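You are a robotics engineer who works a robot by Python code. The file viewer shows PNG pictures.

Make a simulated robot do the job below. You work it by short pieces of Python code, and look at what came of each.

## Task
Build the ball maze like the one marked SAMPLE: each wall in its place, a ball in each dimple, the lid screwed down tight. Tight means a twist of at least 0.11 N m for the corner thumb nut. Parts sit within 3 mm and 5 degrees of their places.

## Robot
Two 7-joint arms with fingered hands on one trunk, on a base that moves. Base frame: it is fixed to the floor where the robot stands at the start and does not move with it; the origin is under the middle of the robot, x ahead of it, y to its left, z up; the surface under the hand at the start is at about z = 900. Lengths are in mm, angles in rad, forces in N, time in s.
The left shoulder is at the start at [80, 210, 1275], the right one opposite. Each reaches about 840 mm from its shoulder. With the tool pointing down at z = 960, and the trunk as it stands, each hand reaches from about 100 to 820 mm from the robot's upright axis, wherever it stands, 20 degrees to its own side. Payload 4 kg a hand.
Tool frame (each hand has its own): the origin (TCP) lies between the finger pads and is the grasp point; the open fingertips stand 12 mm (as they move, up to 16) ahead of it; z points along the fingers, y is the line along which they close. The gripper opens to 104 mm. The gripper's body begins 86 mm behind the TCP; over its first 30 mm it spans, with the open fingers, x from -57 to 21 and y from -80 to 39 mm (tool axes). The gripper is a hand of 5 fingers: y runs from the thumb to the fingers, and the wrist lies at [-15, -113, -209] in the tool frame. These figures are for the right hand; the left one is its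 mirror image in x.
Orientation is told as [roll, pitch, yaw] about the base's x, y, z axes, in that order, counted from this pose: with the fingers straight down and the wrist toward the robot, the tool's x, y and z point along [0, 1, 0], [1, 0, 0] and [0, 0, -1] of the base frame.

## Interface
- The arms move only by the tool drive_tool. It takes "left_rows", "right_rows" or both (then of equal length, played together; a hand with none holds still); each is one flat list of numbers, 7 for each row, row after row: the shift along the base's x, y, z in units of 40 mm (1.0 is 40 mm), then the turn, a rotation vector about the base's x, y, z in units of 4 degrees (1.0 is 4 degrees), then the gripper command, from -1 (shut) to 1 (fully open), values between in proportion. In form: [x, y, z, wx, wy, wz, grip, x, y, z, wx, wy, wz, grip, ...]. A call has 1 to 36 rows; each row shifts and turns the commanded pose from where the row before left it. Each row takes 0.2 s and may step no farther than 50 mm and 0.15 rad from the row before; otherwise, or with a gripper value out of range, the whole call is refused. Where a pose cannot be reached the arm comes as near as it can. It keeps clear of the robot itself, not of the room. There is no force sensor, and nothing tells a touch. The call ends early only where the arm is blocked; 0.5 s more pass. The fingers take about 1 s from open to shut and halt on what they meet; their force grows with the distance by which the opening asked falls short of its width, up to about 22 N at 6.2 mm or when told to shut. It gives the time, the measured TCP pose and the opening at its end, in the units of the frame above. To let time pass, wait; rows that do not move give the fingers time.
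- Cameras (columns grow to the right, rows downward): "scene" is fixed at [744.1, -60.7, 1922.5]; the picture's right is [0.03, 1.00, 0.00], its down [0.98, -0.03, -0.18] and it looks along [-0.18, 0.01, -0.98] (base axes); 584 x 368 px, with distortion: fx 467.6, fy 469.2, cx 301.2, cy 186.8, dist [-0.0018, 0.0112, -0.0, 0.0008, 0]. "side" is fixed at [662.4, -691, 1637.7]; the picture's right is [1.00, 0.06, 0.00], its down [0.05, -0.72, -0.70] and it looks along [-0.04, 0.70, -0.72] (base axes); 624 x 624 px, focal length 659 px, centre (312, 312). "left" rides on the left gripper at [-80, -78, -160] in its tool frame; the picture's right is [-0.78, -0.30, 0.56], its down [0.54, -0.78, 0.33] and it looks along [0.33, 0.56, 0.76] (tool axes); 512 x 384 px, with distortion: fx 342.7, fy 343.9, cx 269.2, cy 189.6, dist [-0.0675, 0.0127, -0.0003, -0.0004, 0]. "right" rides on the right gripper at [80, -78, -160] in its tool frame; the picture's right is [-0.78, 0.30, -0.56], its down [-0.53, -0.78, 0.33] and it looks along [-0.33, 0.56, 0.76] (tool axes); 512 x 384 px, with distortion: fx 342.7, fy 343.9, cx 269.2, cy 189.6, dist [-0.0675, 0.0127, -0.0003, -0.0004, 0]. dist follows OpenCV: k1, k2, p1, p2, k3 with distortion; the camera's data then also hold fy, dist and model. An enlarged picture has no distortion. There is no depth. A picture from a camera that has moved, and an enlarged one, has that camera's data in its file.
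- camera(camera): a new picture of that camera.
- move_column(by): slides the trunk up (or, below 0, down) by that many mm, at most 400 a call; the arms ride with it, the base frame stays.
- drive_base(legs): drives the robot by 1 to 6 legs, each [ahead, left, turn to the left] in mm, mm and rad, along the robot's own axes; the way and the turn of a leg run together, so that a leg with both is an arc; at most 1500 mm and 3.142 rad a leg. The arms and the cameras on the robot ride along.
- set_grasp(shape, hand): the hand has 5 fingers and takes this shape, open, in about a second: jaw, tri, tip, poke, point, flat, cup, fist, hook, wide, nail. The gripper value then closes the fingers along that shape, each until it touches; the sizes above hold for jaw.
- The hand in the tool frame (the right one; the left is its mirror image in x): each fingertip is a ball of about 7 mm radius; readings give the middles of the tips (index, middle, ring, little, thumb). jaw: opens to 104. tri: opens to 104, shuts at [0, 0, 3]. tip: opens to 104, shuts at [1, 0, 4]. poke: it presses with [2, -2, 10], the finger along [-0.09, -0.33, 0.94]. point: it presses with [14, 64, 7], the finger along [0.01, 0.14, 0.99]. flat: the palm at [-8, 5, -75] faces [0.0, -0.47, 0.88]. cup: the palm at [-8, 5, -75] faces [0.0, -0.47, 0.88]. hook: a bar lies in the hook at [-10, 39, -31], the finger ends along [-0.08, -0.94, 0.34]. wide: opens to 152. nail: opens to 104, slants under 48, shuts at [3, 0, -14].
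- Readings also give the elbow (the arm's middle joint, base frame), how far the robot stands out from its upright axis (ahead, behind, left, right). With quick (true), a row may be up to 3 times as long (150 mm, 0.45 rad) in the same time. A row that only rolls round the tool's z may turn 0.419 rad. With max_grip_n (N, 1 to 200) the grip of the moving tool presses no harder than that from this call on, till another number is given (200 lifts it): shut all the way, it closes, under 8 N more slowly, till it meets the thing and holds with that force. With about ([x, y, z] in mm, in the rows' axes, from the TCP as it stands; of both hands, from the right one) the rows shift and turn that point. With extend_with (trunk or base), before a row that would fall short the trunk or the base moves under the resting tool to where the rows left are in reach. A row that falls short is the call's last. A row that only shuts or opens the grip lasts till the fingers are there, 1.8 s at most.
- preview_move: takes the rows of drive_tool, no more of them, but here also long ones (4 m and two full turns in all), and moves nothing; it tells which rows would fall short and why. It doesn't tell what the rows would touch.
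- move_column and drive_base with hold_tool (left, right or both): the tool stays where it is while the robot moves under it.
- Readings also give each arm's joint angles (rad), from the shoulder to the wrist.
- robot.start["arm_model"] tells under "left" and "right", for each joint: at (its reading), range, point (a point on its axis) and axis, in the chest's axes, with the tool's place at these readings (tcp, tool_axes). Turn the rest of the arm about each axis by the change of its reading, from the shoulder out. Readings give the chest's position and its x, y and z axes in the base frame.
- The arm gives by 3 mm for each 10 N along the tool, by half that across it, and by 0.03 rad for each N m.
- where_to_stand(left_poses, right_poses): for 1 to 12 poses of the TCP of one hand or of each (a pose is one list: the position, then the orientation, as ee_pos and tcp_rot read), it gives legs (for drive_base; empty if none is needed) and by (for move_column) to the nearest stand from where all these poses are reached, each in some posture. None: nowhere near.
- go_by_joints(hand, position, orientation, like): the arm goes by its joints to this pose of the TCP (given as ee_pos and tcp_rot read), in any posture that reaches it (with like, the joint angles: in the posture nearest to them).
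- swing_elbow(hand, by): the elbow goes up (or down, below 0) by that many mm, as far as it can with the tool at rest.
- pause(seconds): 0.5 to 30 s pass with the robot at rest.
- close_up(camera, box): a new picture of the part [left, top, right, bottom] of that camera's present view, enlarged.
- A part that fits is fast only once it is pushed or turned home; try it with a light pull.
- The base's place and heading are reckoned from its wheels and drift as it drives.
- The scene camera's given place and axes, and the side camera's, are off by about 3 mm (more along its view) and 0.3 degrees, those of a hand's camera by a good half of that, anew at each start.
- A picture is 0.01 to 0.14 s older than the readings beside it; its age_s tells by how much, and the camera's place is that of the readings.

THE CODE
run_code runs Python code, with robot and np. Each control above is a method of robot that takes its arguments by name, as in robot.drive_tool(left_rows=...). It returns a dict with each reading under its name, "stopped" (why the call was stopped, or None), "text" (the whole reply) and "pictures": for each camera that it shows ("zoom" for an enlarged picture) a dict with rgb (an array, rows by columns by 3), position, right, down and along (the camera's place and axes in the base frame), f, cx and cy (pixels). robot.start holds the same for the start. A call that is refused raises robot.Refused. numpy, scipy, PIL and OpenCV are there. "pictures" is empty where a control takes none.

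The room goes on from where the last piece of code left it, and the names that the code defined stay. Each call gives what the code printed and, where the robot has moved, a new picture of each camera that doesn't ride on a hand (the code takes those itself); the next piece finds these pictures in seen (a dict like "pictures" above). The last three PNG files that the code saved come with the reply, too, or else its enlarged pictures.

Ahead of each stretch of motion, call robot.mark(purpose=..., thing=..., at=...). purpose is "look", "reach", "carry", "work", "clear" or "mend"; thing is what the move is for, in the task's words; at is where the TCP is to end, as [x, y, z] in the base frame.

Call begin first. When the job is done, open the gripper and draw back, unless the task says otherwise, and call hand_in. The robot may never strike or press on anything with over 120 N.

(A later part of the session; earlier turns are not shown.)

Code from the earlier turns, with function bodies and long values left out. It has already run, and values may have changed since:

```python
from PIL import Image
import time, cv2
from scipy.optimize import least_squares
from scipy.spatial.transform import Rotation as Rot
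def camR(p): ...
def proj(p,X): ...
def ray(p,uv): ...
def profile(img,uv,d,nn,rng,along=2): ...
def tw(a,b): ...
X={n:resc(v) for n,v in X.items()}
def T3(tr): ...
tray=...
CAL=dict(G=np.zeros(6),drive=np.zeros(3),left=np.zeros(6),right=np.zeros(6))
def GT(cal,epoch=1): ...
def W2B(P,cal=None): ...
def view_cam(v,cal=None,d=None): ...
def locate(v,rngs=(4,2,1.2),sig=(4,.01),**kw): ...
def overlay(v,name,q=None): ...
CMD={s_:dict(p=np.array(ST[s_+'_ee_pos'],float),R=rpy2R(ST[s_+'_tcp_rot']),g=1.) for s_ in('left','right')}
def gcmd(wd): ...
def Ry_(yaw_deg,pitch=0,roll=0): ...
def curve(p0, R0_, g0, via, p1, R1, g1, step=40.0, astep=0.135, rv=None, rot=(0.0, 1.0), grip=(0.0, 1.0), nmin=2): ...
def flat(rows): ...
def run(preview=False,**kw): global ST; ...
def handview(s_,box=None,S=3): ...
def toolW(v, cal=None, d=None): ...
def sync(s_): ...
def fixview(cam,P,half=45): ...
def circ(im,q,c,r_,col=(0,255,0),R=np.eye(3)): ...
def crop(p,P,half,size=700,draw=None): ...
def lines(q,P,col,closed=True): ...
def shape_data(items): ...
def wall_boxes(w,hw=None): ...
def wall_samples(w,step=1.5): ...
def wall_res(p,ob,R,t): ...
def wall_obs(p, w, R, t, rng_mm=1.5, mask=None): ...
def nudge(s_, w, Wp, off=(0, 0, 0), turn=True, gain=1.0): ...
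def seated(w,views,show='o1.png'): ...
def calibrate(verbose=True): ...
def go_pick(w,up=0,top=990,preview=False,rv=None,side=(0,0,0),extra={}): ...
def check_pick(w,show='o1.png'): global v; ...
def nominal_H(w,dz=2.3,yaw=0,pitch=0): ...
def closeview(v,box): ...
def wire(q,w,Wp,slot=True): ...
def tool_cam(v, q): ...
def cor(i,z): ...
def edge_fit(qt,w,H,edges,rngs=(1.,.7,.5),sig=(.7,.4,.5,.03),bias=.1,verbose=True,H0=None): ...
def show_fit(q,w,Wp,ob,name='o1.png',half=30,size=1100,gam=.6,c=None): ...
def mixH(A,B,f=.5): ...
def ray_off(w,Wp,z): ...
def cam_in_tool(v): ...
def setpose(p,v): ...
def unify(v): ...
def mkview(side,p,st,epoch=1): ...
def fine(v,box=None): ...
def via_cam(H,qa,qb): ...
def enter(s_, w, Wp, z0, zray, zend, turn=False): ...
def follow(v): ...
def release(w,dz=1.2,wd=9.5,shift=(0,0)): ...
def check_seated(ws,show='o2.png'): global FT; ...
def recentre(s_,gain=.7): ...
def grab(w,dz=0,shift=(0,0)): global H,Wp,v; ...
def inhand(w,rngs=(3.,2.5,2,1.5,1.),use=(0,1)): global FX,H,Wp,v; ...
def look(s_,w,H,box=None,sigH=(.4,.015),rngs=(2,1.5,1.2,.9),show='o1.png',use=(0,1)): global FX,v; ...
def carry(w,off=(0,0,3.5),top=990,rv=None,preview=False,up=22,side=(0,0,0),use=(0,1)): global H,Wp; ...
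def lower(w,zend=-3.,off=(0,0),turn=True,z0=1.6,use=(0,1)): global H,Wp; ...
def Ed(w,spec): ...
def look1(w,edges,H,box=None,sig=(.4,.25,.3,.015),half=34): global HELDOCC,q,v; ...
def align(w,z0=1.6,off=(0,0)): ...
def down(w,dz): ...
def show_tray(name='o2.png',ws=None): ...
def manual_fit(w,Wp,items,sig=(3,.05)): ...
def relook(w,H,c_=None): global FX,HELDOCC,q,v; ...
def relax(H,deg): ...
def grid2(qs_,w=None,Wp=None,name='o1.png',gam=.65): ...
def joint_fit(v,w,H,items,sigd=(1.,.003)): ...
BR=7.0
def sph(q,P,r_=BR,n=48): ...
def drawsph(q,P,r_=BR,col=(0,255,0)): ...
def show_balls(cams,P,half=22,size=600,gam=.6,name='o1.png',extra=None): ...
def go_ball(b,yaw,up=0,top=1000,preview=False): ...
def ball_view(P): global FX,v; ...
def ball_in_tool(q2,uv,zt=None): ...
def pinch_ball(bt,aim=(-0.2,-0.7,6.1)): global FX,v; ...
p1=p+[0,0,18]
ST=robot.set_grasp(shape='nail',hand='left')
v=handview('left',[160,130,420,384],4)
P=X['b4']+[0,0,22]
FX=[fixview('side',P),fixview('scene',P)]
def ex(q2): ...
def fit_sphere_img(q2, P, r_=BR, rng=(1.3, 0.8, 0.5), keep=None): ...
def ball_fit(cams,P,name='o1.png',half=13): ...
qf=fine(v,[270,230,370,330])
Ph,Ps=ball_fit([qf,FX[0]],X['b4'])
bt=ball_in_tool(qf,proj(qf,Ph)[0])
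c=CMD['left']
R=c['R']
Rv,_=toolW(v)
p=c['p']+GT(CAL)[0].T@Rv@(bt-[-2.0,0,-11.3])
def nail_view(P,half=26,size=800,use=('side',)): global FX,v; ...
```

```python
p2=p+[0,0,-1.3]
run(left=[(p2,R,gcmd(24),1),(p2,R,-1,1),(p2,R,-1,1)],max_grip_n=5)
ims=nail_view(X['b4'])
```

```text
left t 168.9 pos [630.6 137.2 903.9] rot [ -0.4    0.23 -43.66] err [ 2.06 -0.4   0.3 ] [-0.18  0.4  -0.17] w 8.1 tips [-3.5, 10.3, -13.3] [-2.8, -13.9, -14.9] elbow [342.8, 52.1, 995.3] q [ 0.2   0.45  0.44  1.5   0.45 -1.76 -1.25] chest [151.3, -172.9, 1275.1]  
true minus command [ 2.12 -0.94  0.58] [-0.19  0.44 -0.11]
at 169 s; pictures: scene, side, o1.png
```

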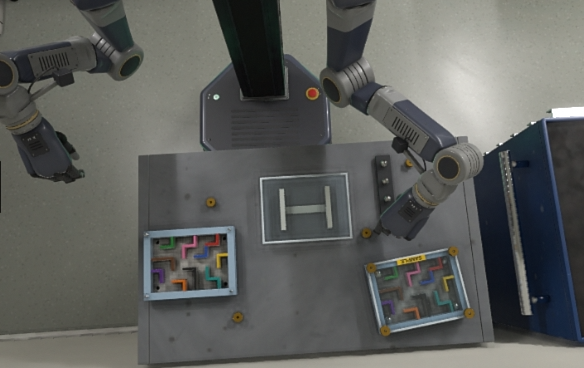

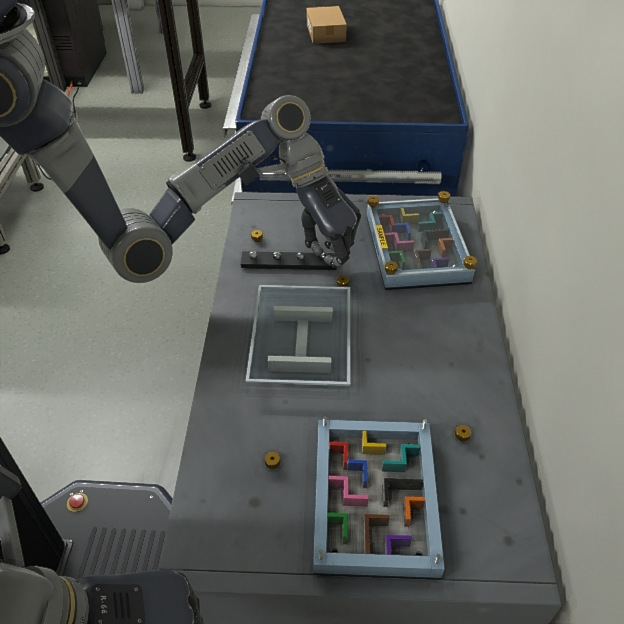

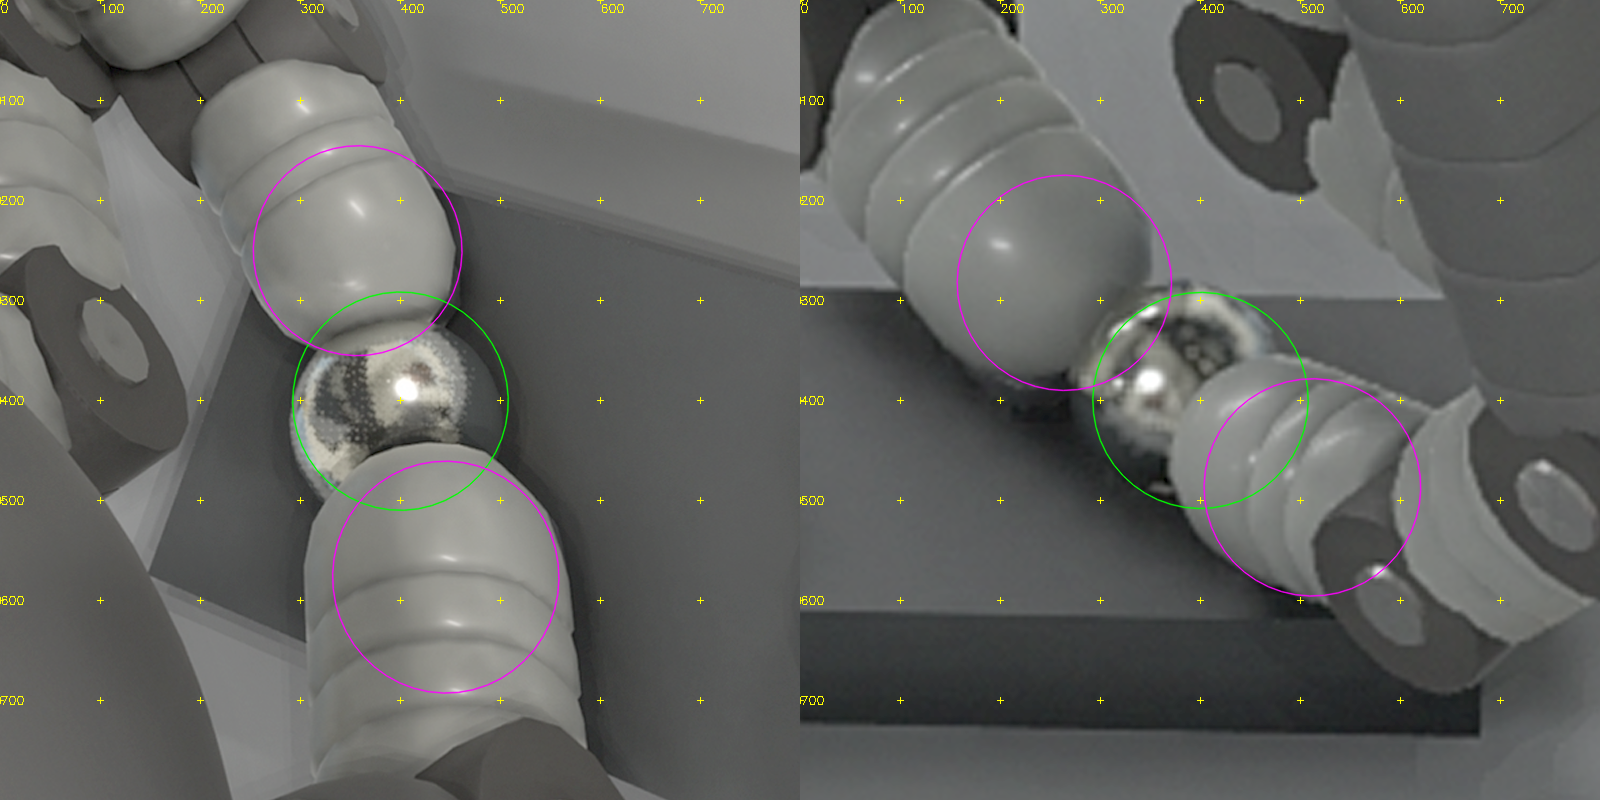

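```python
img0=ims[0]; v0=v
robot.mark(purpose='carry',thing='ball',at=(p2+[0,0,5]).round(1).tolist())
run(left=[(p2+[0,0,5],R,-1,1),(p2+[0,0,5],R,-1,1)])
ims=nail_view(X['b4']+[0,0,5])
def tcrop(v,Pt,half=20,size=700): return crop(tool_cam(v,view_cam(v,d=v['d'])),np.array(Pt,float),half,size)
a0,a1=tcrop(v0,[-2.5,-1.5,-11.5]),tcrop(v,[-2.5,-1.5,-11.5]); Image.fromarray((255*(np.hstack([a0['rgb'],a1['rgb']])/255.)**.6).astype(np.uint8)).save('o2.png')
```

```text
left t 169.4 pos [628.6 137.6 909.3] rot [ -0.4    0.23 -43.66] err [ 0.06 -0.    0.7 ] [-0.18  0.4  -0.17] w 7.5 tips [-3.5, 10.3, -13.3] [-2.8, -13.9, -14.9] elbow [342.1, 54.5, 996.8] q [ 0.21  0.46  0.44  1.51  0.45 -1.77 -1.25] chest [151.2, -172.9, 1275.1]  
true minus command [ 0.83 -0.5   0.17] [-0.21  0.4  -0.15]
at 169 s; pictures: scene, side, o1.png, o2.png
```

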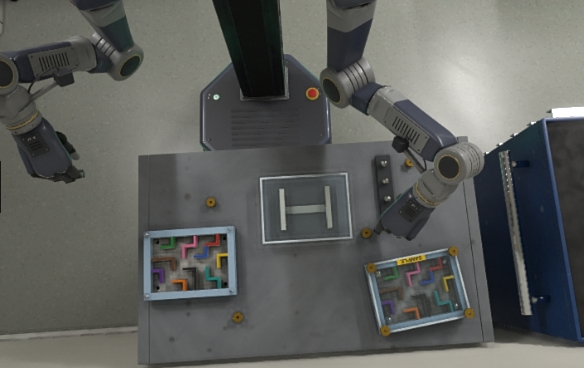

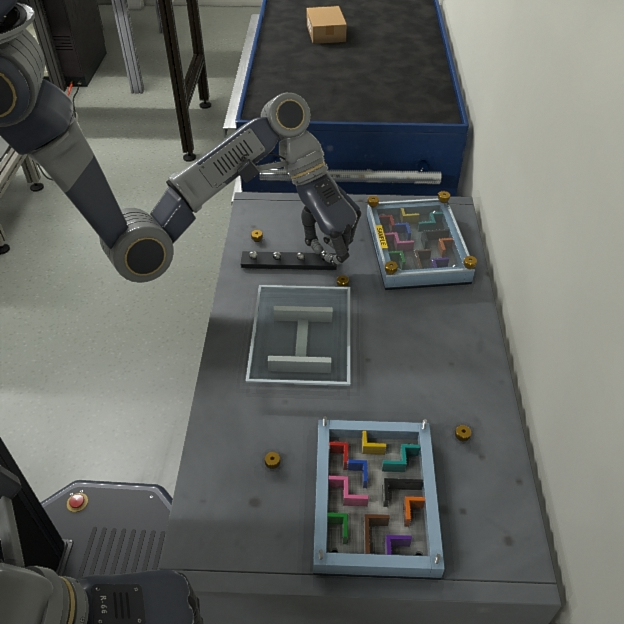

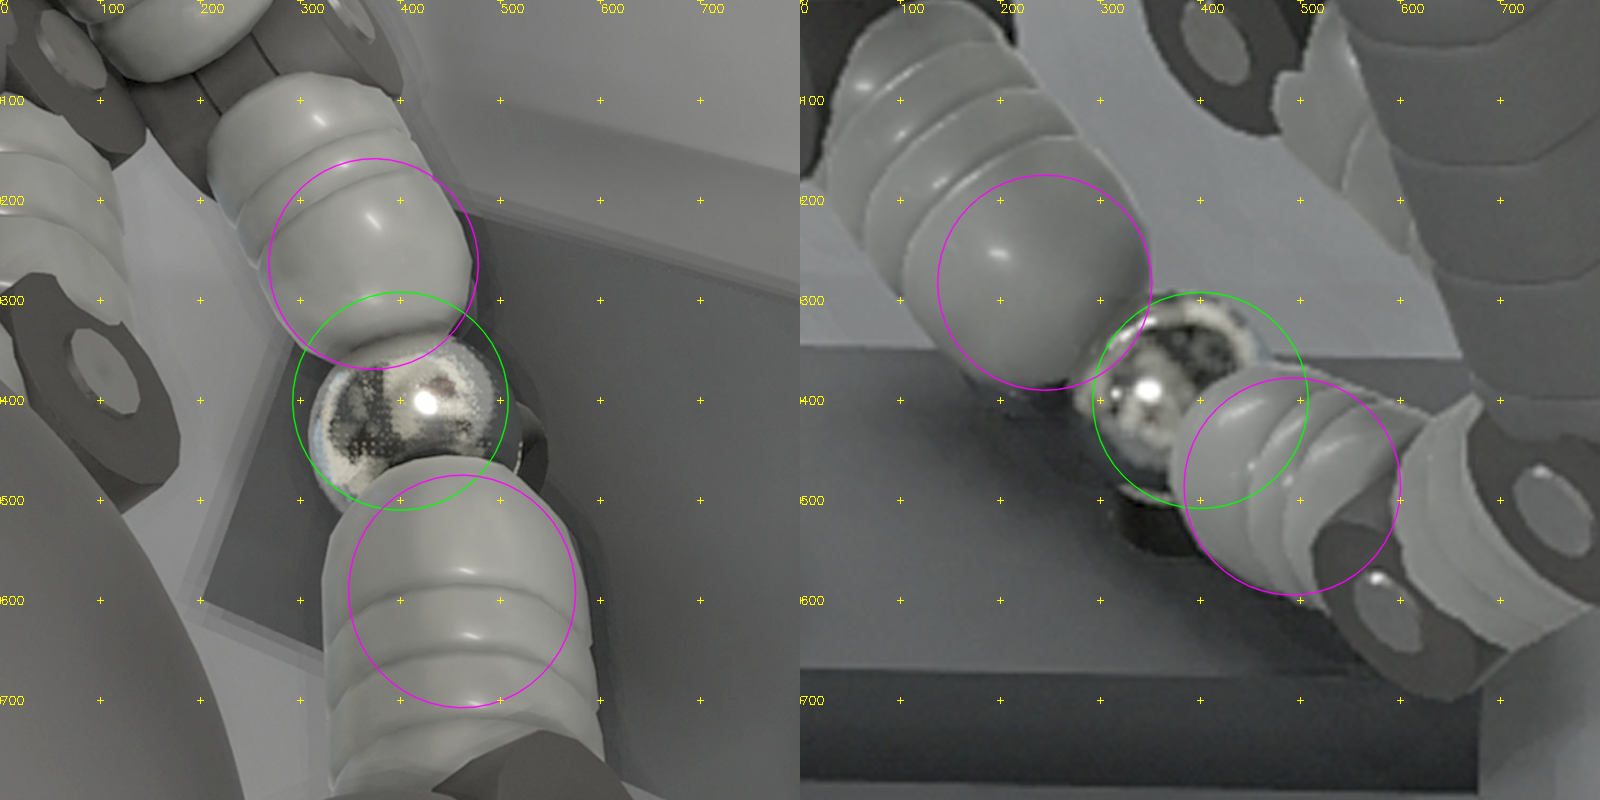

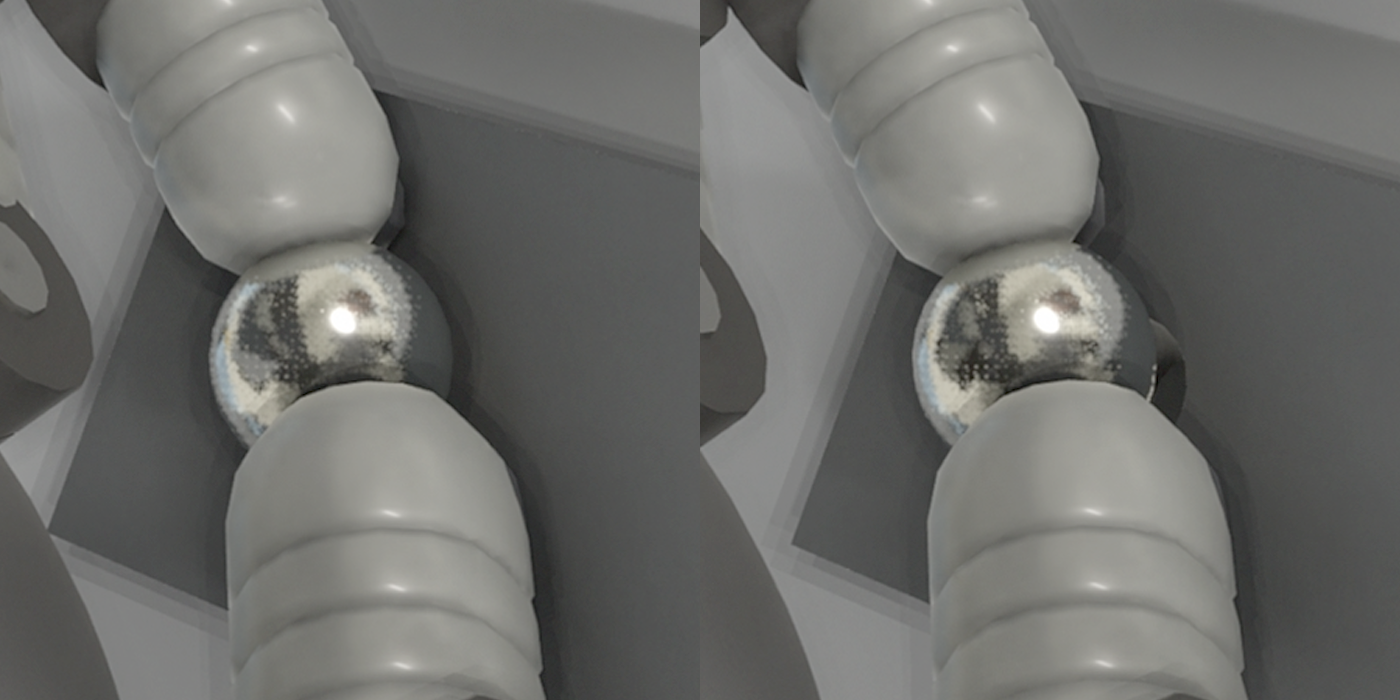

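```python
v1=v; ST=robot.pause(seconds=3); print(ST['left_fingertips'],ST['left_grip_width'])
v=handview('left',[190,160,350,320],6)
a0,a1=tcrop(v1,[-2.5,-1.5,-11.5]),tcrop(v,[-2.5,-1.5,-11.5]); Image.fromarray((255*(np.hstack([a0['rgb'],a1['rgb']])/255.)**.6).astype(np.uint8)).save('o2.png')
```

```text
[[-3.5, 10.3, -13.3], [8.6, -3.2, -57.6], [25.5, -5.2, -63.4], [36.6, -6.4, -70.1], [-2.8, -13.9, -14.9]] 7.2
at 172 s; pictures: scene, side, o2.png
```

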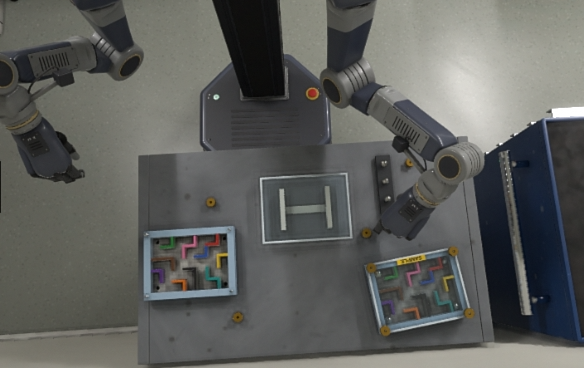

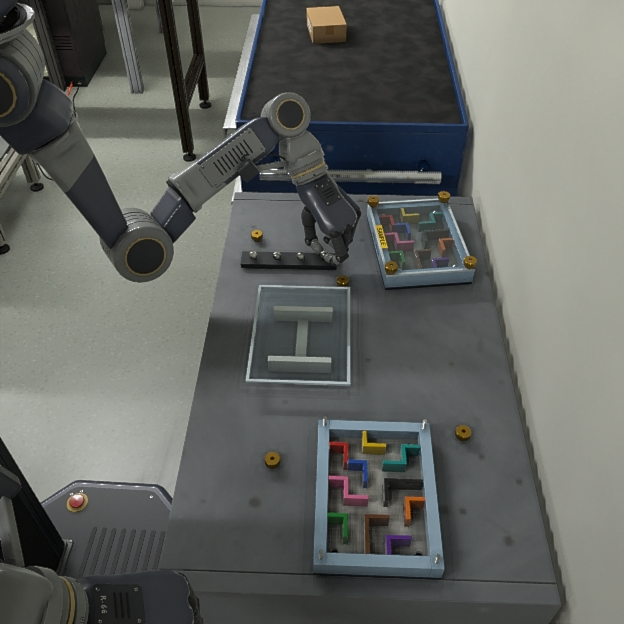

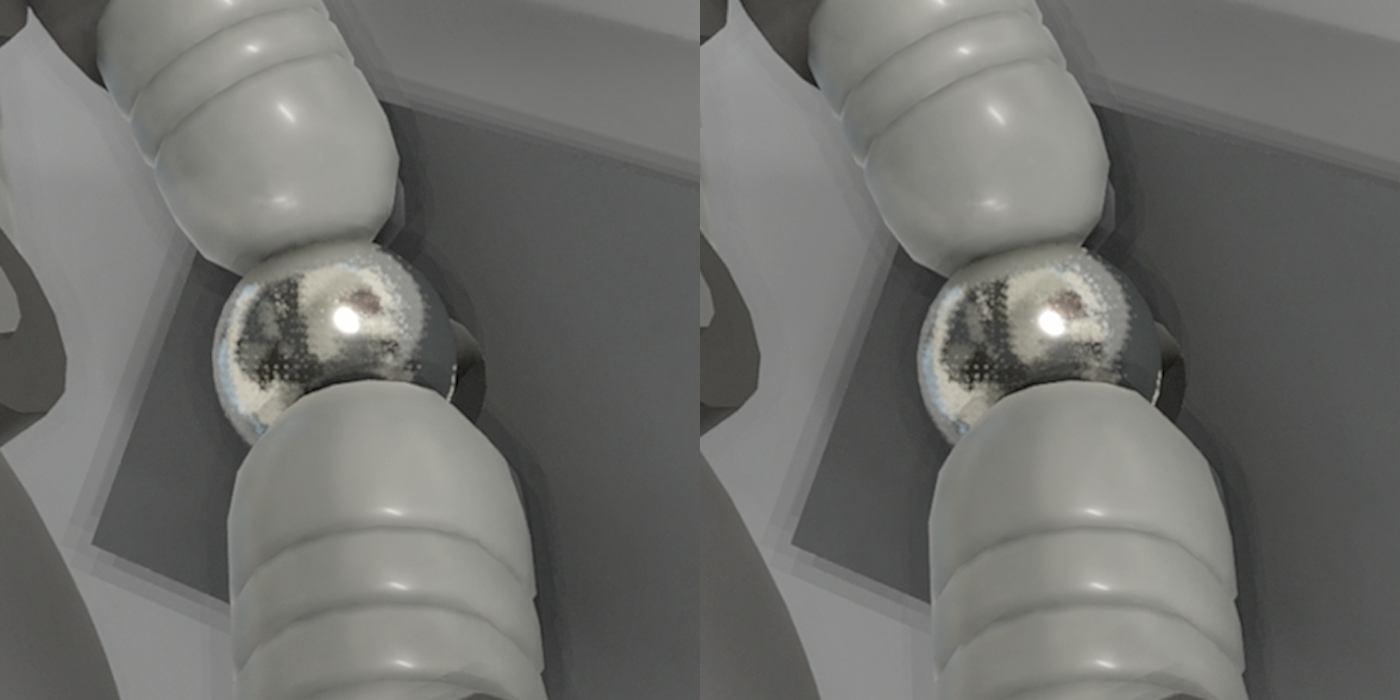

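```python
DIM={'NR':(-48,-72),'NL':(-48,72),'FL':(48,72),'FR':(48,-72)}
def carry_ball(k,yaw,bt=(-2.1,-2.4,-12.6),zb=940.,up=20,top=985,preview=False):
    Rg,_=GT(CAL); Rw=Ry_(yaw); p=W2B(np.r_[tw(*DIM[k]),zb]-Rw@np.array(bt)); R=Rg.T@Rw; c=CMD['left']
    a=c['p']+[0,0,up]; b=p+[0,0,22]
    way=[(a,c['R'],-1,2)]+curve(a,c['R'],-1,[np.r_[a[:2],top],np.r_[b[:2],top+10]],b,R,-1,step=42,rot=(.05,.9))+[(p+[0,0,9],R,-1,1),(p,R,-1,1),(p,R,-1,1)]
    if preview: print(np.array([w_[0] for w_ in way]).round(0).tolist())
    else: robot.mark(purpose='carry',thing='ball',at=p.round(1).tolist())
    run(left=way,preview=preview)
def over_dimple(k,bt):
    global v,FX,ims,qf
    v=handview('left',[100,100,460,384],4); locate(v,rngs=(2.5,1.2,.8),sig=(1,.004),walls=[]); follow(v)
    R,t=toolW(v); P=R@np.array(bt)+t; FX=[fixview('side',P),fixview('scene',P)]; Rt,tt=T3(tray)
    def ex(q2):
        circ(q2['rgb'],q2,Rt@np.r_[DIM[k],0]+tt,4.25,(255,255,0)); circ(q2['rgb'],q2,np.r_[tw(*DIM[k]),P[2]],.5,(255,0,0))
    qf=fine(v,[215,185,325,295]); ims=show_balls([qf]+FX,P,half=20,extra=ex); print('ball in tray',Rt.T@(P-tt)-np.r_[DIM[k],0]); return P
carry_ball('NR',-43.5,preview=True)
```

```text
[[629.0, 138.0, 929.0], [630.0, 121.0, 945.0], [633.0, 85.0, 957.0], [636.0, 46.0, 964.0], [639.0, 6.0, 969.0], [642.0, -33.0, 973.0], [645.0, -73.0, 976.0], [648.0, -113.0, 977.0], [651.0, -153.0, 978.0], [654.0, -192.0, 978.0], [657.0, -232.0, 977.0], [660.0, -272.0, 975.0], [663.0, -311.0, 971.0], [666.0, -349.0, 964.0], [667.0, -367.0, 950.0], [667.0, -367.0, 937.0], [667.0, -367.0, 928.0], [667.0, -367.0, 928.0]]
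19 rows: every row is in reach
left fingertips at the last pose, as now bent (base frame): [[672.0, -377.0, 942.0], [671.0, -359.0, 986.0], [682.0, -346.0, 993.0], [689.0, -336.0, 999.0], [656.0, -360.0, 944.0]]
at 172 s; pictures: scene, side
```

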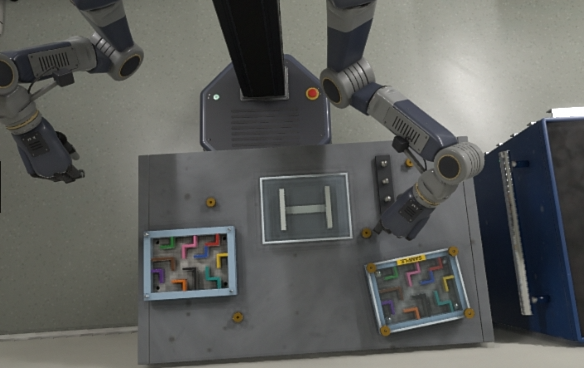

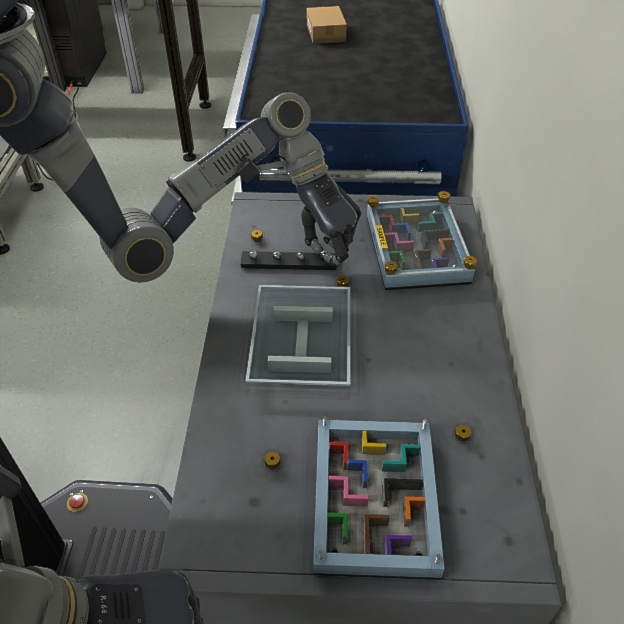

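```python
carry_ball('NR',-43.5)
bt=np.array((-2.1,-2.4,-12.6)); P=over_dimple('NR',bt)
a1=tcrop(v,[-2.5,-1.5,-11.5]); Image.fromarray((255*(np.hstack([a0['rgb'],a1['rgb']])/255.)**.6).astype(np.uint8)).save('o2.png')
```

```text
left t 176.5 pos [ 668.8 -368.4  929.4] rot [ -0.4    0.23 -43.66] err [ 1.86 -1.32  1.12] [-0.18  0.4  -0.17] w 7.1 tips [-3.5, 10.3, -13.3] [-2.8, -13.9, -14.9] elbow [374.6, -93.7, 1048.6] q [-0.73  0.78  0.04  1.03  0.02 -1.18 -0.07] chest [151.6, -174.4, 1275.3]  
left d [-0.52  0.04 -0.27] [ 0.02 -0.   -0.02] sd 0.03 {'tray': 15} out 0
true minus command [ 0.66 -2.3   1.74] [-0.11  0.43 -0.21]
ball in tray [ 0.69 -2.28 29.61]
at 176 s; pictures: scene, side, o1.png, o2.png
```

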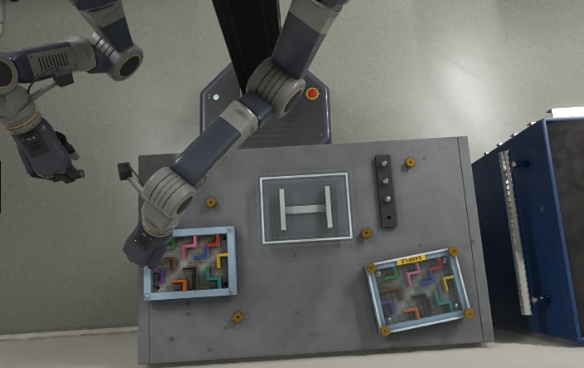

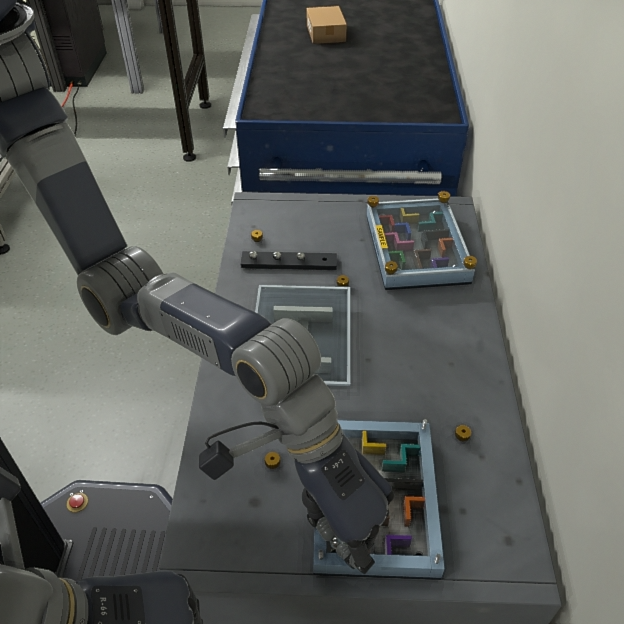

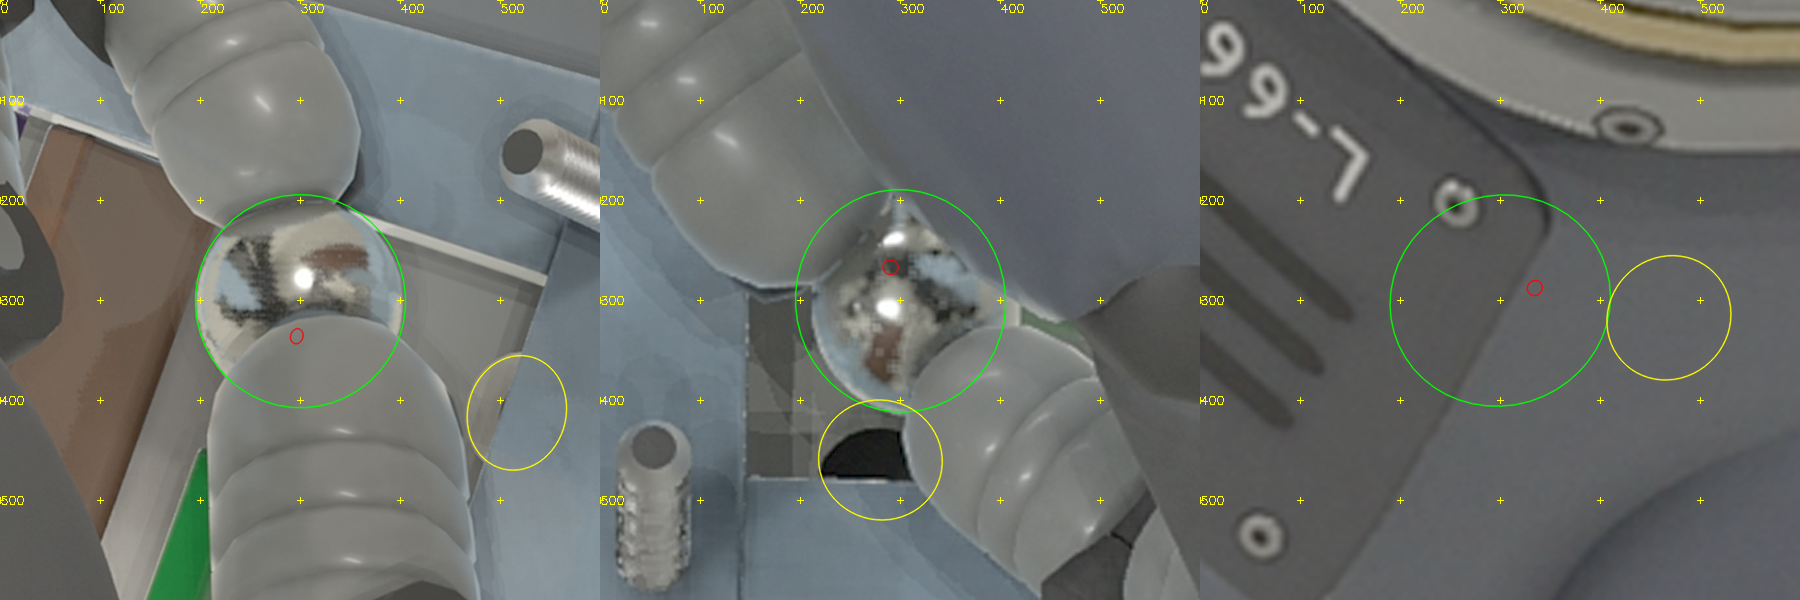

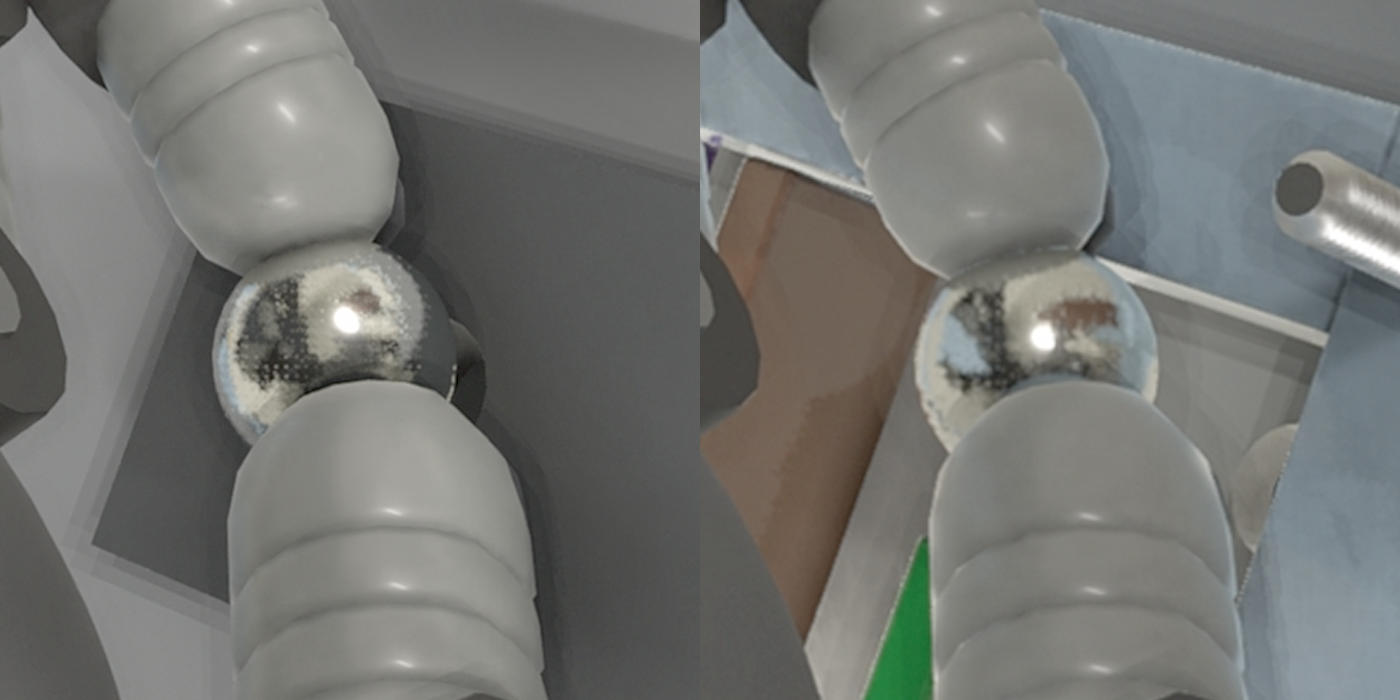

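```python
def tri2(obs):
    A=np.zeros((3,3));b=np.zeros(3)
    for q_,uv in obs:
        o,d=ray(q_,uv); M=np.eye(3)-np.outer(d,d); A+=M; b+=M@o
    P=np.linalg.solve(A,b); print('miss',[np.linalg.norm(np.cross(P-ray(q_,uv)[0],ray(q_,uv)[1])).round(2) for q_,uv in obs]); return P
Pb=tri2([(ims[0],(300,300)),(ims[1],(316,302))]); Rt,tt=T3(tray); print(Rt.T@(Pb-tt)-np.r_[DIM['NR'],0]); Rv,tv=toolW(v); print(Rv.T@(Pb-tv))
im=overlay(v,'o1.png'); _=robot.camera(camera='left')
```

```text
miss [np.float64(0.23), np.float64(0.23)]
[ 1.66 -2.11 28.53]
[ -1.28  -1.84 -11.53]
at 176 s; pictures: o1.png
```

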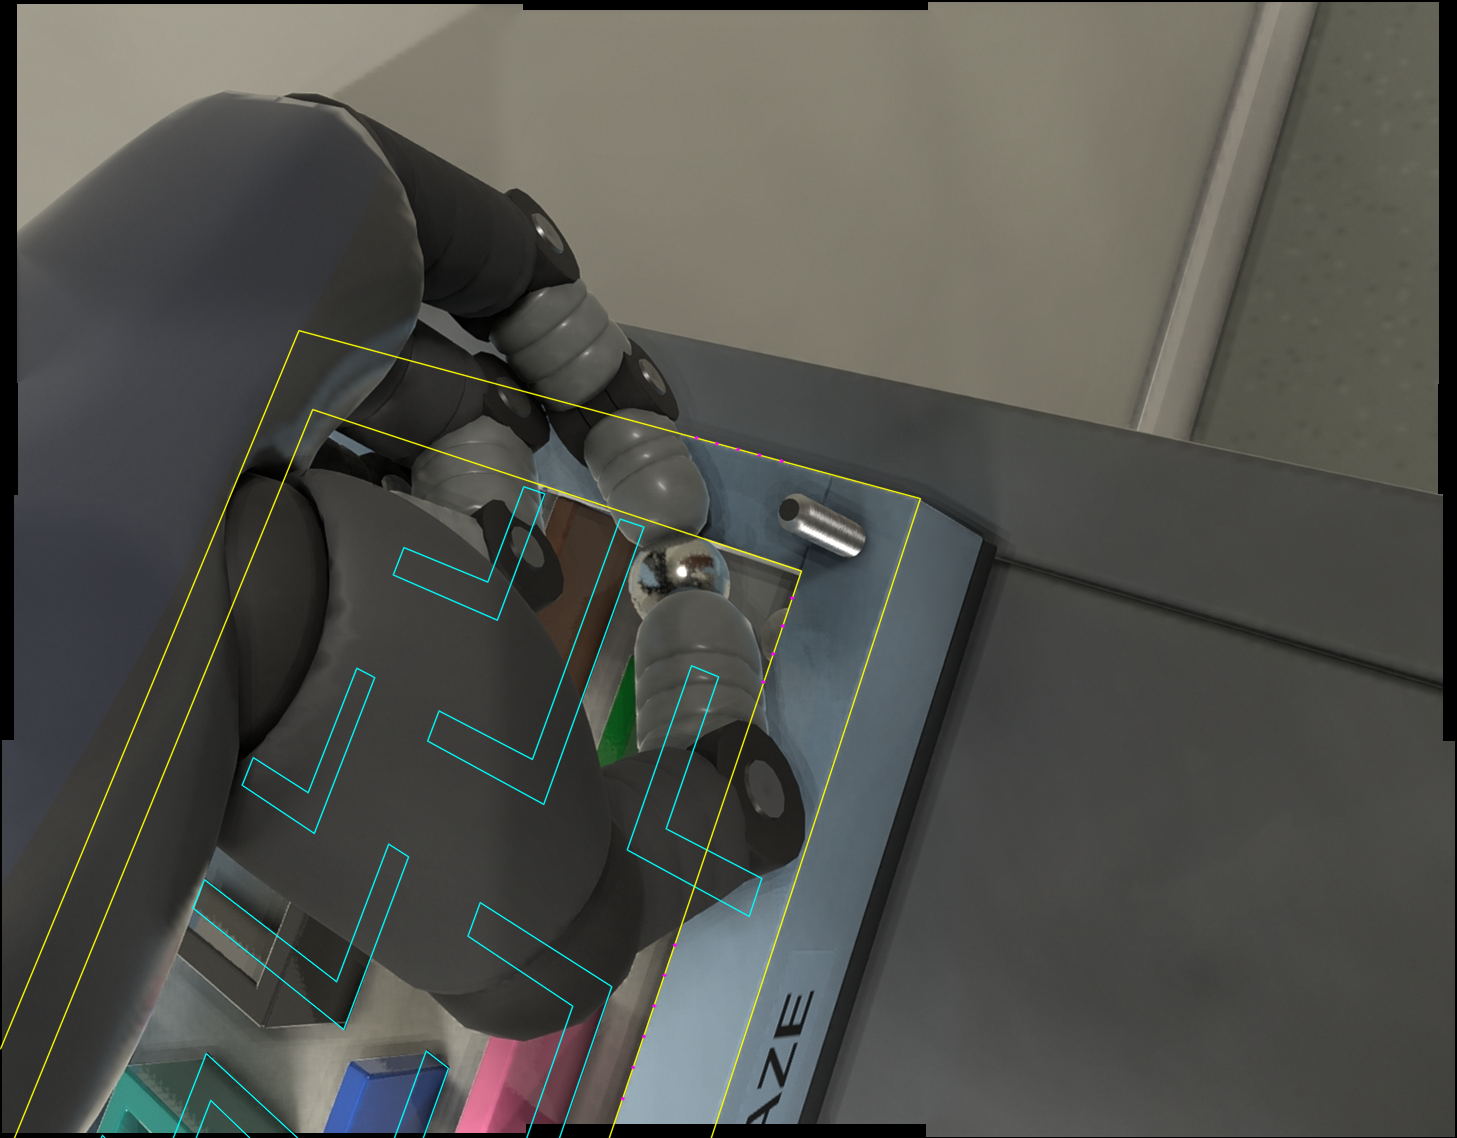

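```python
def centre_ball(k,Pb,zb=23.9):
    Rt,tt=T3(tray); c=CMD['left']; p=c['p']+GT(CAL)[0].T@(Rt@np.r_[DIM[k],zb]+tt-Pb); R=c['R']
    robot.mark(purpose='carry',thing='ball',at=p.round(1).tolist()); run(left=[(p,R,-1,1),(p,R,-1,2)])
bt=Rv.T@(Pb-tv); centre_ball('NR',Pb); P=over_dimple('NR',bt)
```

```text
left t 177.7 pos [ 664.5 -367.   924.7] rot [ -0.4    0.23 -43.66] err [-0.72 -1.99  1.05] [-0.18  0.4  -0.17] w 7.1 tips [-3.5, 10.3, -13.3] [-2.8, -13.9, -14.9] elbow [373.0, -90.7, 1042.9] q [-0.73  0.76  0.04  1.05  0.02 -1.17 -0.07] chest [151.5, -174.2, 1275.3]  
left d [-0.1   1.06 -0.14] [ 0.01  0.   -0.01] sd 0.13 {'tray': 12} out 0
true minus command [ 0.75 -1.3   1.34] [-0.17  0.39 -0.18]
ball in tray [ 0.11  1.01 23.5 ]
at 178 s; pictures: scene, side, o1.png
```

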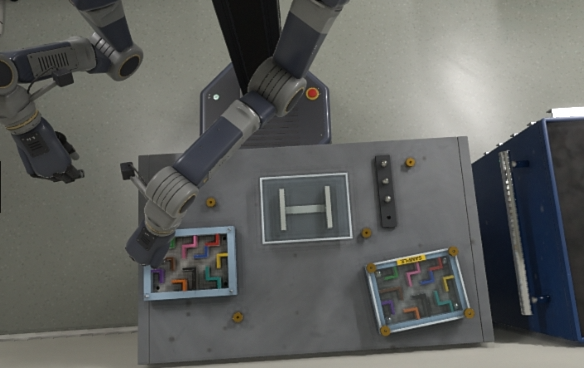

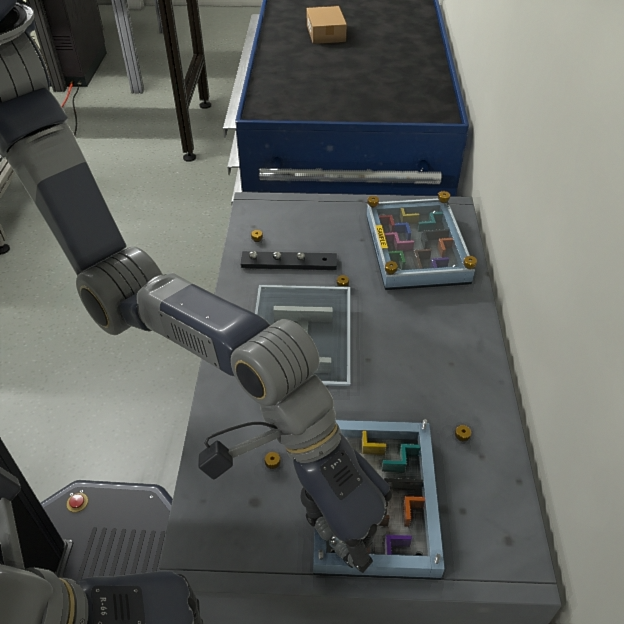

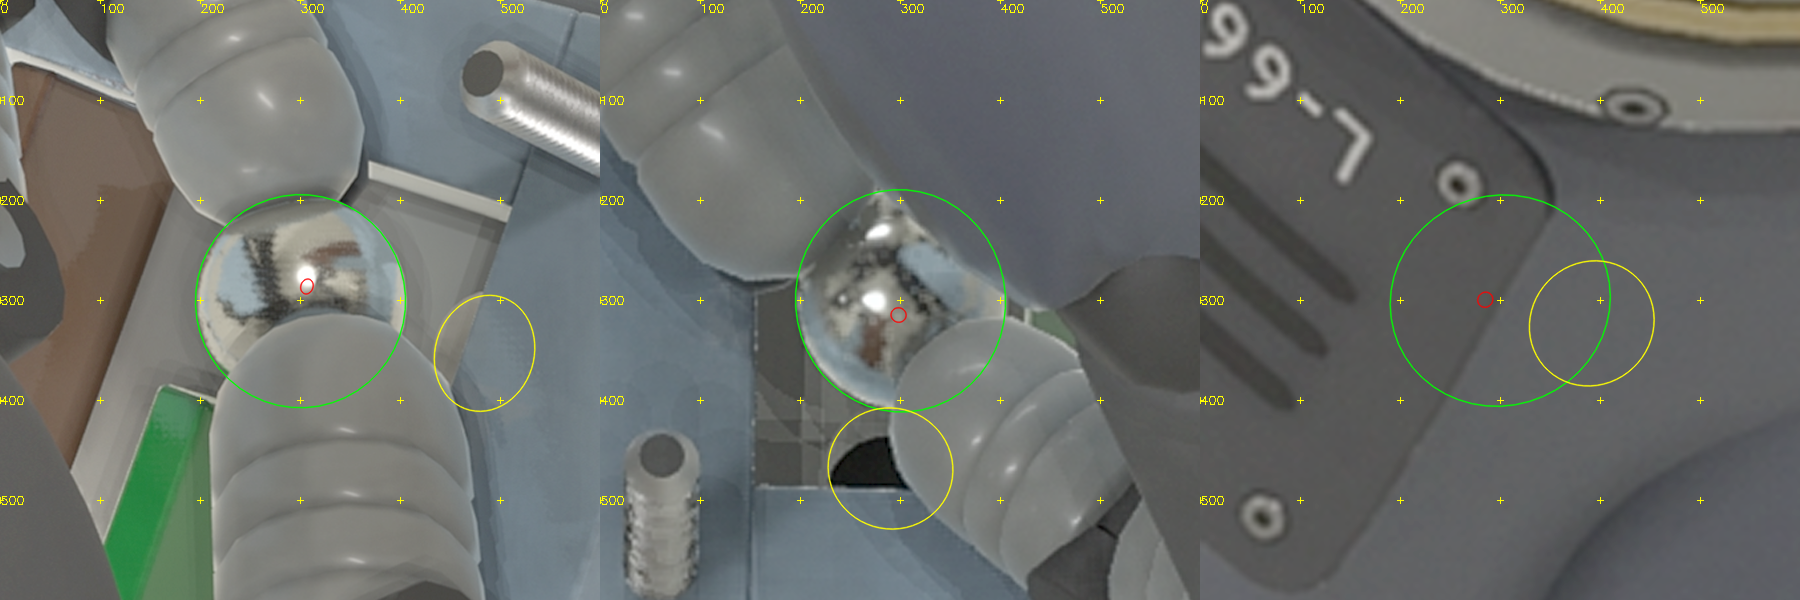

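```python
def let_ball(k,off=(0,0),wd=19):
    Rt,tt=T3(tray); c=CMD['left']; p=c['p']-Rt@np.r_[off,0]; R=c['R']
    robot.mark(purpose='clear',thing='ball',at=p.round(1).tolist())
    run(left=([(p,R,-1,1),(p,R,-1,2)] if np.any(off) else [])+[(p,R,gcmd(wd),1),(p,R,gcmd(wd),2)])
    global v,FX
    v=handview('left',[190,160,400,330],5); P=Rt@np.r_[DIM[k],5.6]+tt; FX=[fixview('side',P),fixview('scene',P)]
    show_balls([view_cam(v,d=v['d'])]+FX,P,half=30)
let_ball('NR',(0.1,0.9))
```

```text
left t 179.8 pos [ 664.4 -367.   924.6] rot [ -0.4    0.23 -43.66] err [-0.75 -1.08  0.95] [-0.18  0.4  -0.17] w 18.7 tips [-3.5, 17.4, -12.9] [-2.2, -18.6, -15.1] elbow [373.0, -90.7, 1042.9] q [-0.73  0.76  0.04  1.05  0.02 -1.17 -0.07] chest [151.5, -174.2, 1275.3]
at 180 s; pictures: scene, side, o1.png
```

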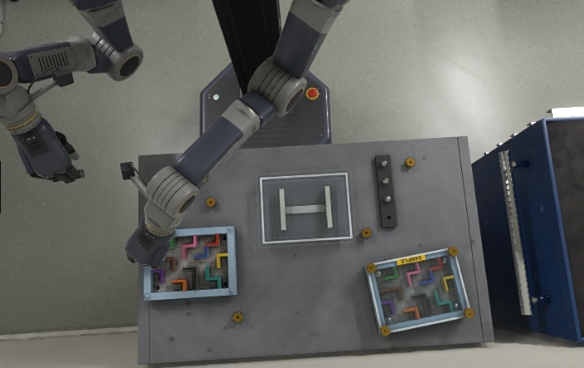

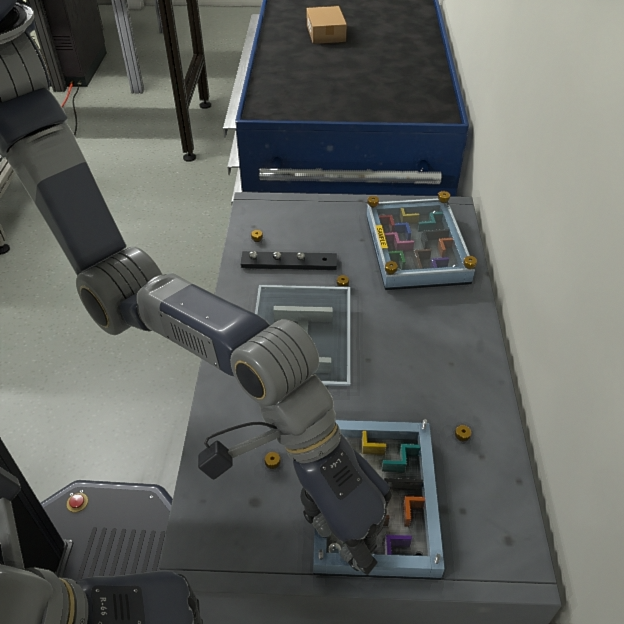

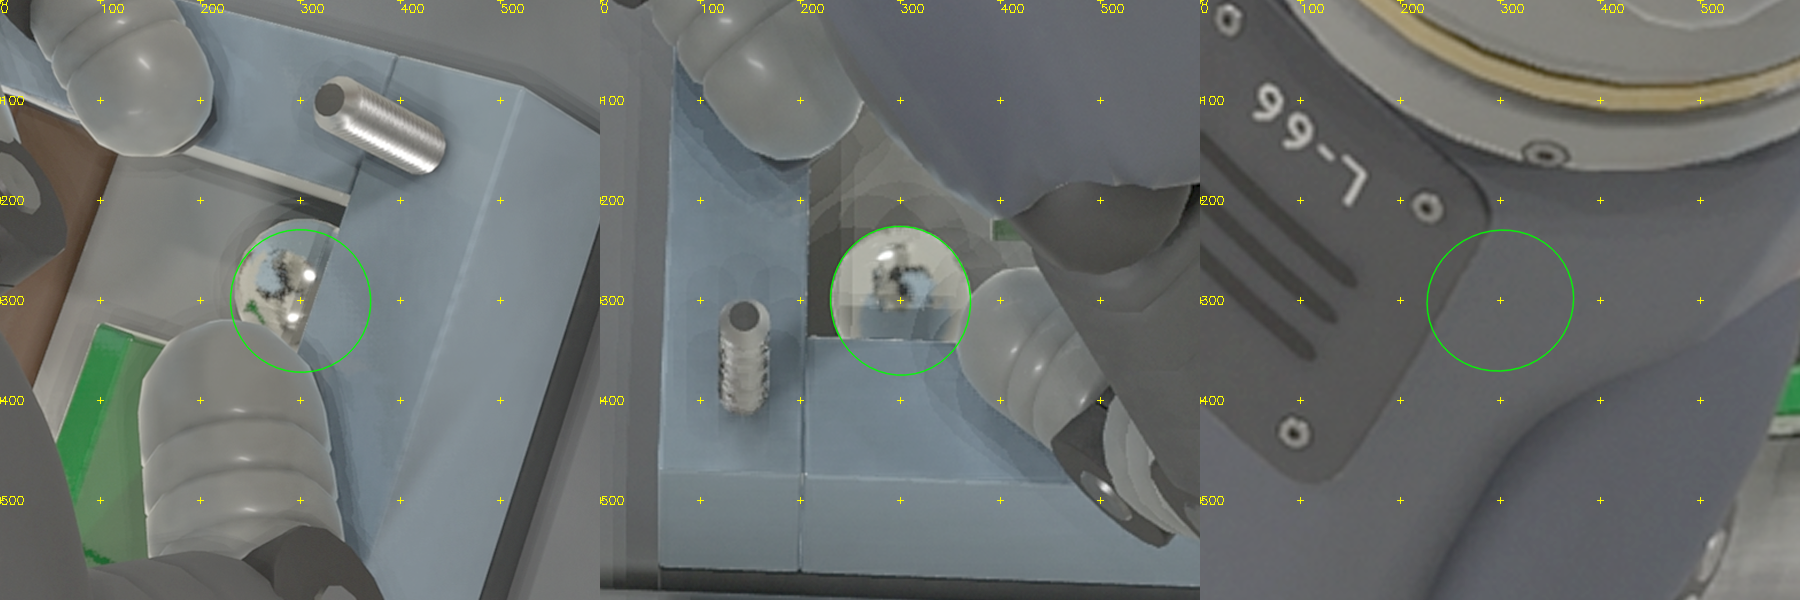

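```python
def remeasure(bs):
    rows=[]
    for b in bs:
        cams=[fixview('side',X[b]),fixview('scene',X[b])]; Pa,Pc=ball_fit(cams,X[b],name='tmp.png'); rows.append(np.array(Image.open('tmp.png').resize((800,400))))
        P=tri2([(cams[0],proj(cams[0],Pa)[0]),(cams[1],proj(cams[1],Pc)[0])]); print(b,P,P-X[b]); X[b]=P
    Image.fromarray(np.vstack(rows)).save('tmp.png')
remeasure(['b1','b2','b3'])
def reach(s_,p,R):
    c=CMD[s_]; rv=Rot.from_matrix(R@c['R'].T).as_rotvec(); d=(np.array(p)-c['p'])
    n=6; rows=[[*(d/40/n),*(np.degrees(rv)/4/n),c['g']]]*n
    return robot.preview_move(**{s_+'_rows':flat(rows)})['text'].split('\n')[0]
for k,ys in (('FR',(0,5,10,15,20)),('FL',(-43.5,-20)),('NL',(20,46))):
    for y in ys: print(k,y,reach('left',W2B(np.r_[tw(*DIM[k]),924.]),Ry_(y)))
```

```text
n 48 rms 0.2297365878363683
n 37 rms 0.2445431076997928
miss [np.float64(0.38), np.float64(0.38)]
b1 [509.68 131.83 916.25] [-0.54 -0.87  0.25]
n 51 rms 0.2213738670664257
n 38 rms 0.19536875785639604
miss [np.float64(0.08), np.float64(0.08)]
b2 [549.22 133.51 915.95] [-1.02  0.05 -0.05]
n 49 rms 0.16397310779739568
n 34 rms 0.20326463561411523
miss [np.float64(0.4), np.float64(0.4)]
b3 [589.47 134.14 916.5 ] [-0.88 -0.5   0.5 ]
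FR 0 every row is in reach
FR 5 every row is in reach
FR 10 every row is in reach
FR 15 left hand would fall short: row 6 (row 6: joint 4 at its end (1 is at the shoulder); short by 3.0 mm and 0.035 rad; the last pose is in reach with the trunk moved by -50.0 mm; with extend_with the robot looks for a place from which the rows are in reach)
FR 20 left hand would fall short: row 6 (row 6: joint 4 at its end (1 is at the shoulder); short by 8.0 mm and 0.087 rad; the last pose is in reach with the trunk moved by -100.0 mm; with extend_with the robot looks for a place from which the rows are in reach)
FL -43.5 every row is in reach
FL -20 every row is in reach
NL 20 every row is in reach
NL 46 every row is in reach
at 180 s; pictures: scene, side, tmp.png
```

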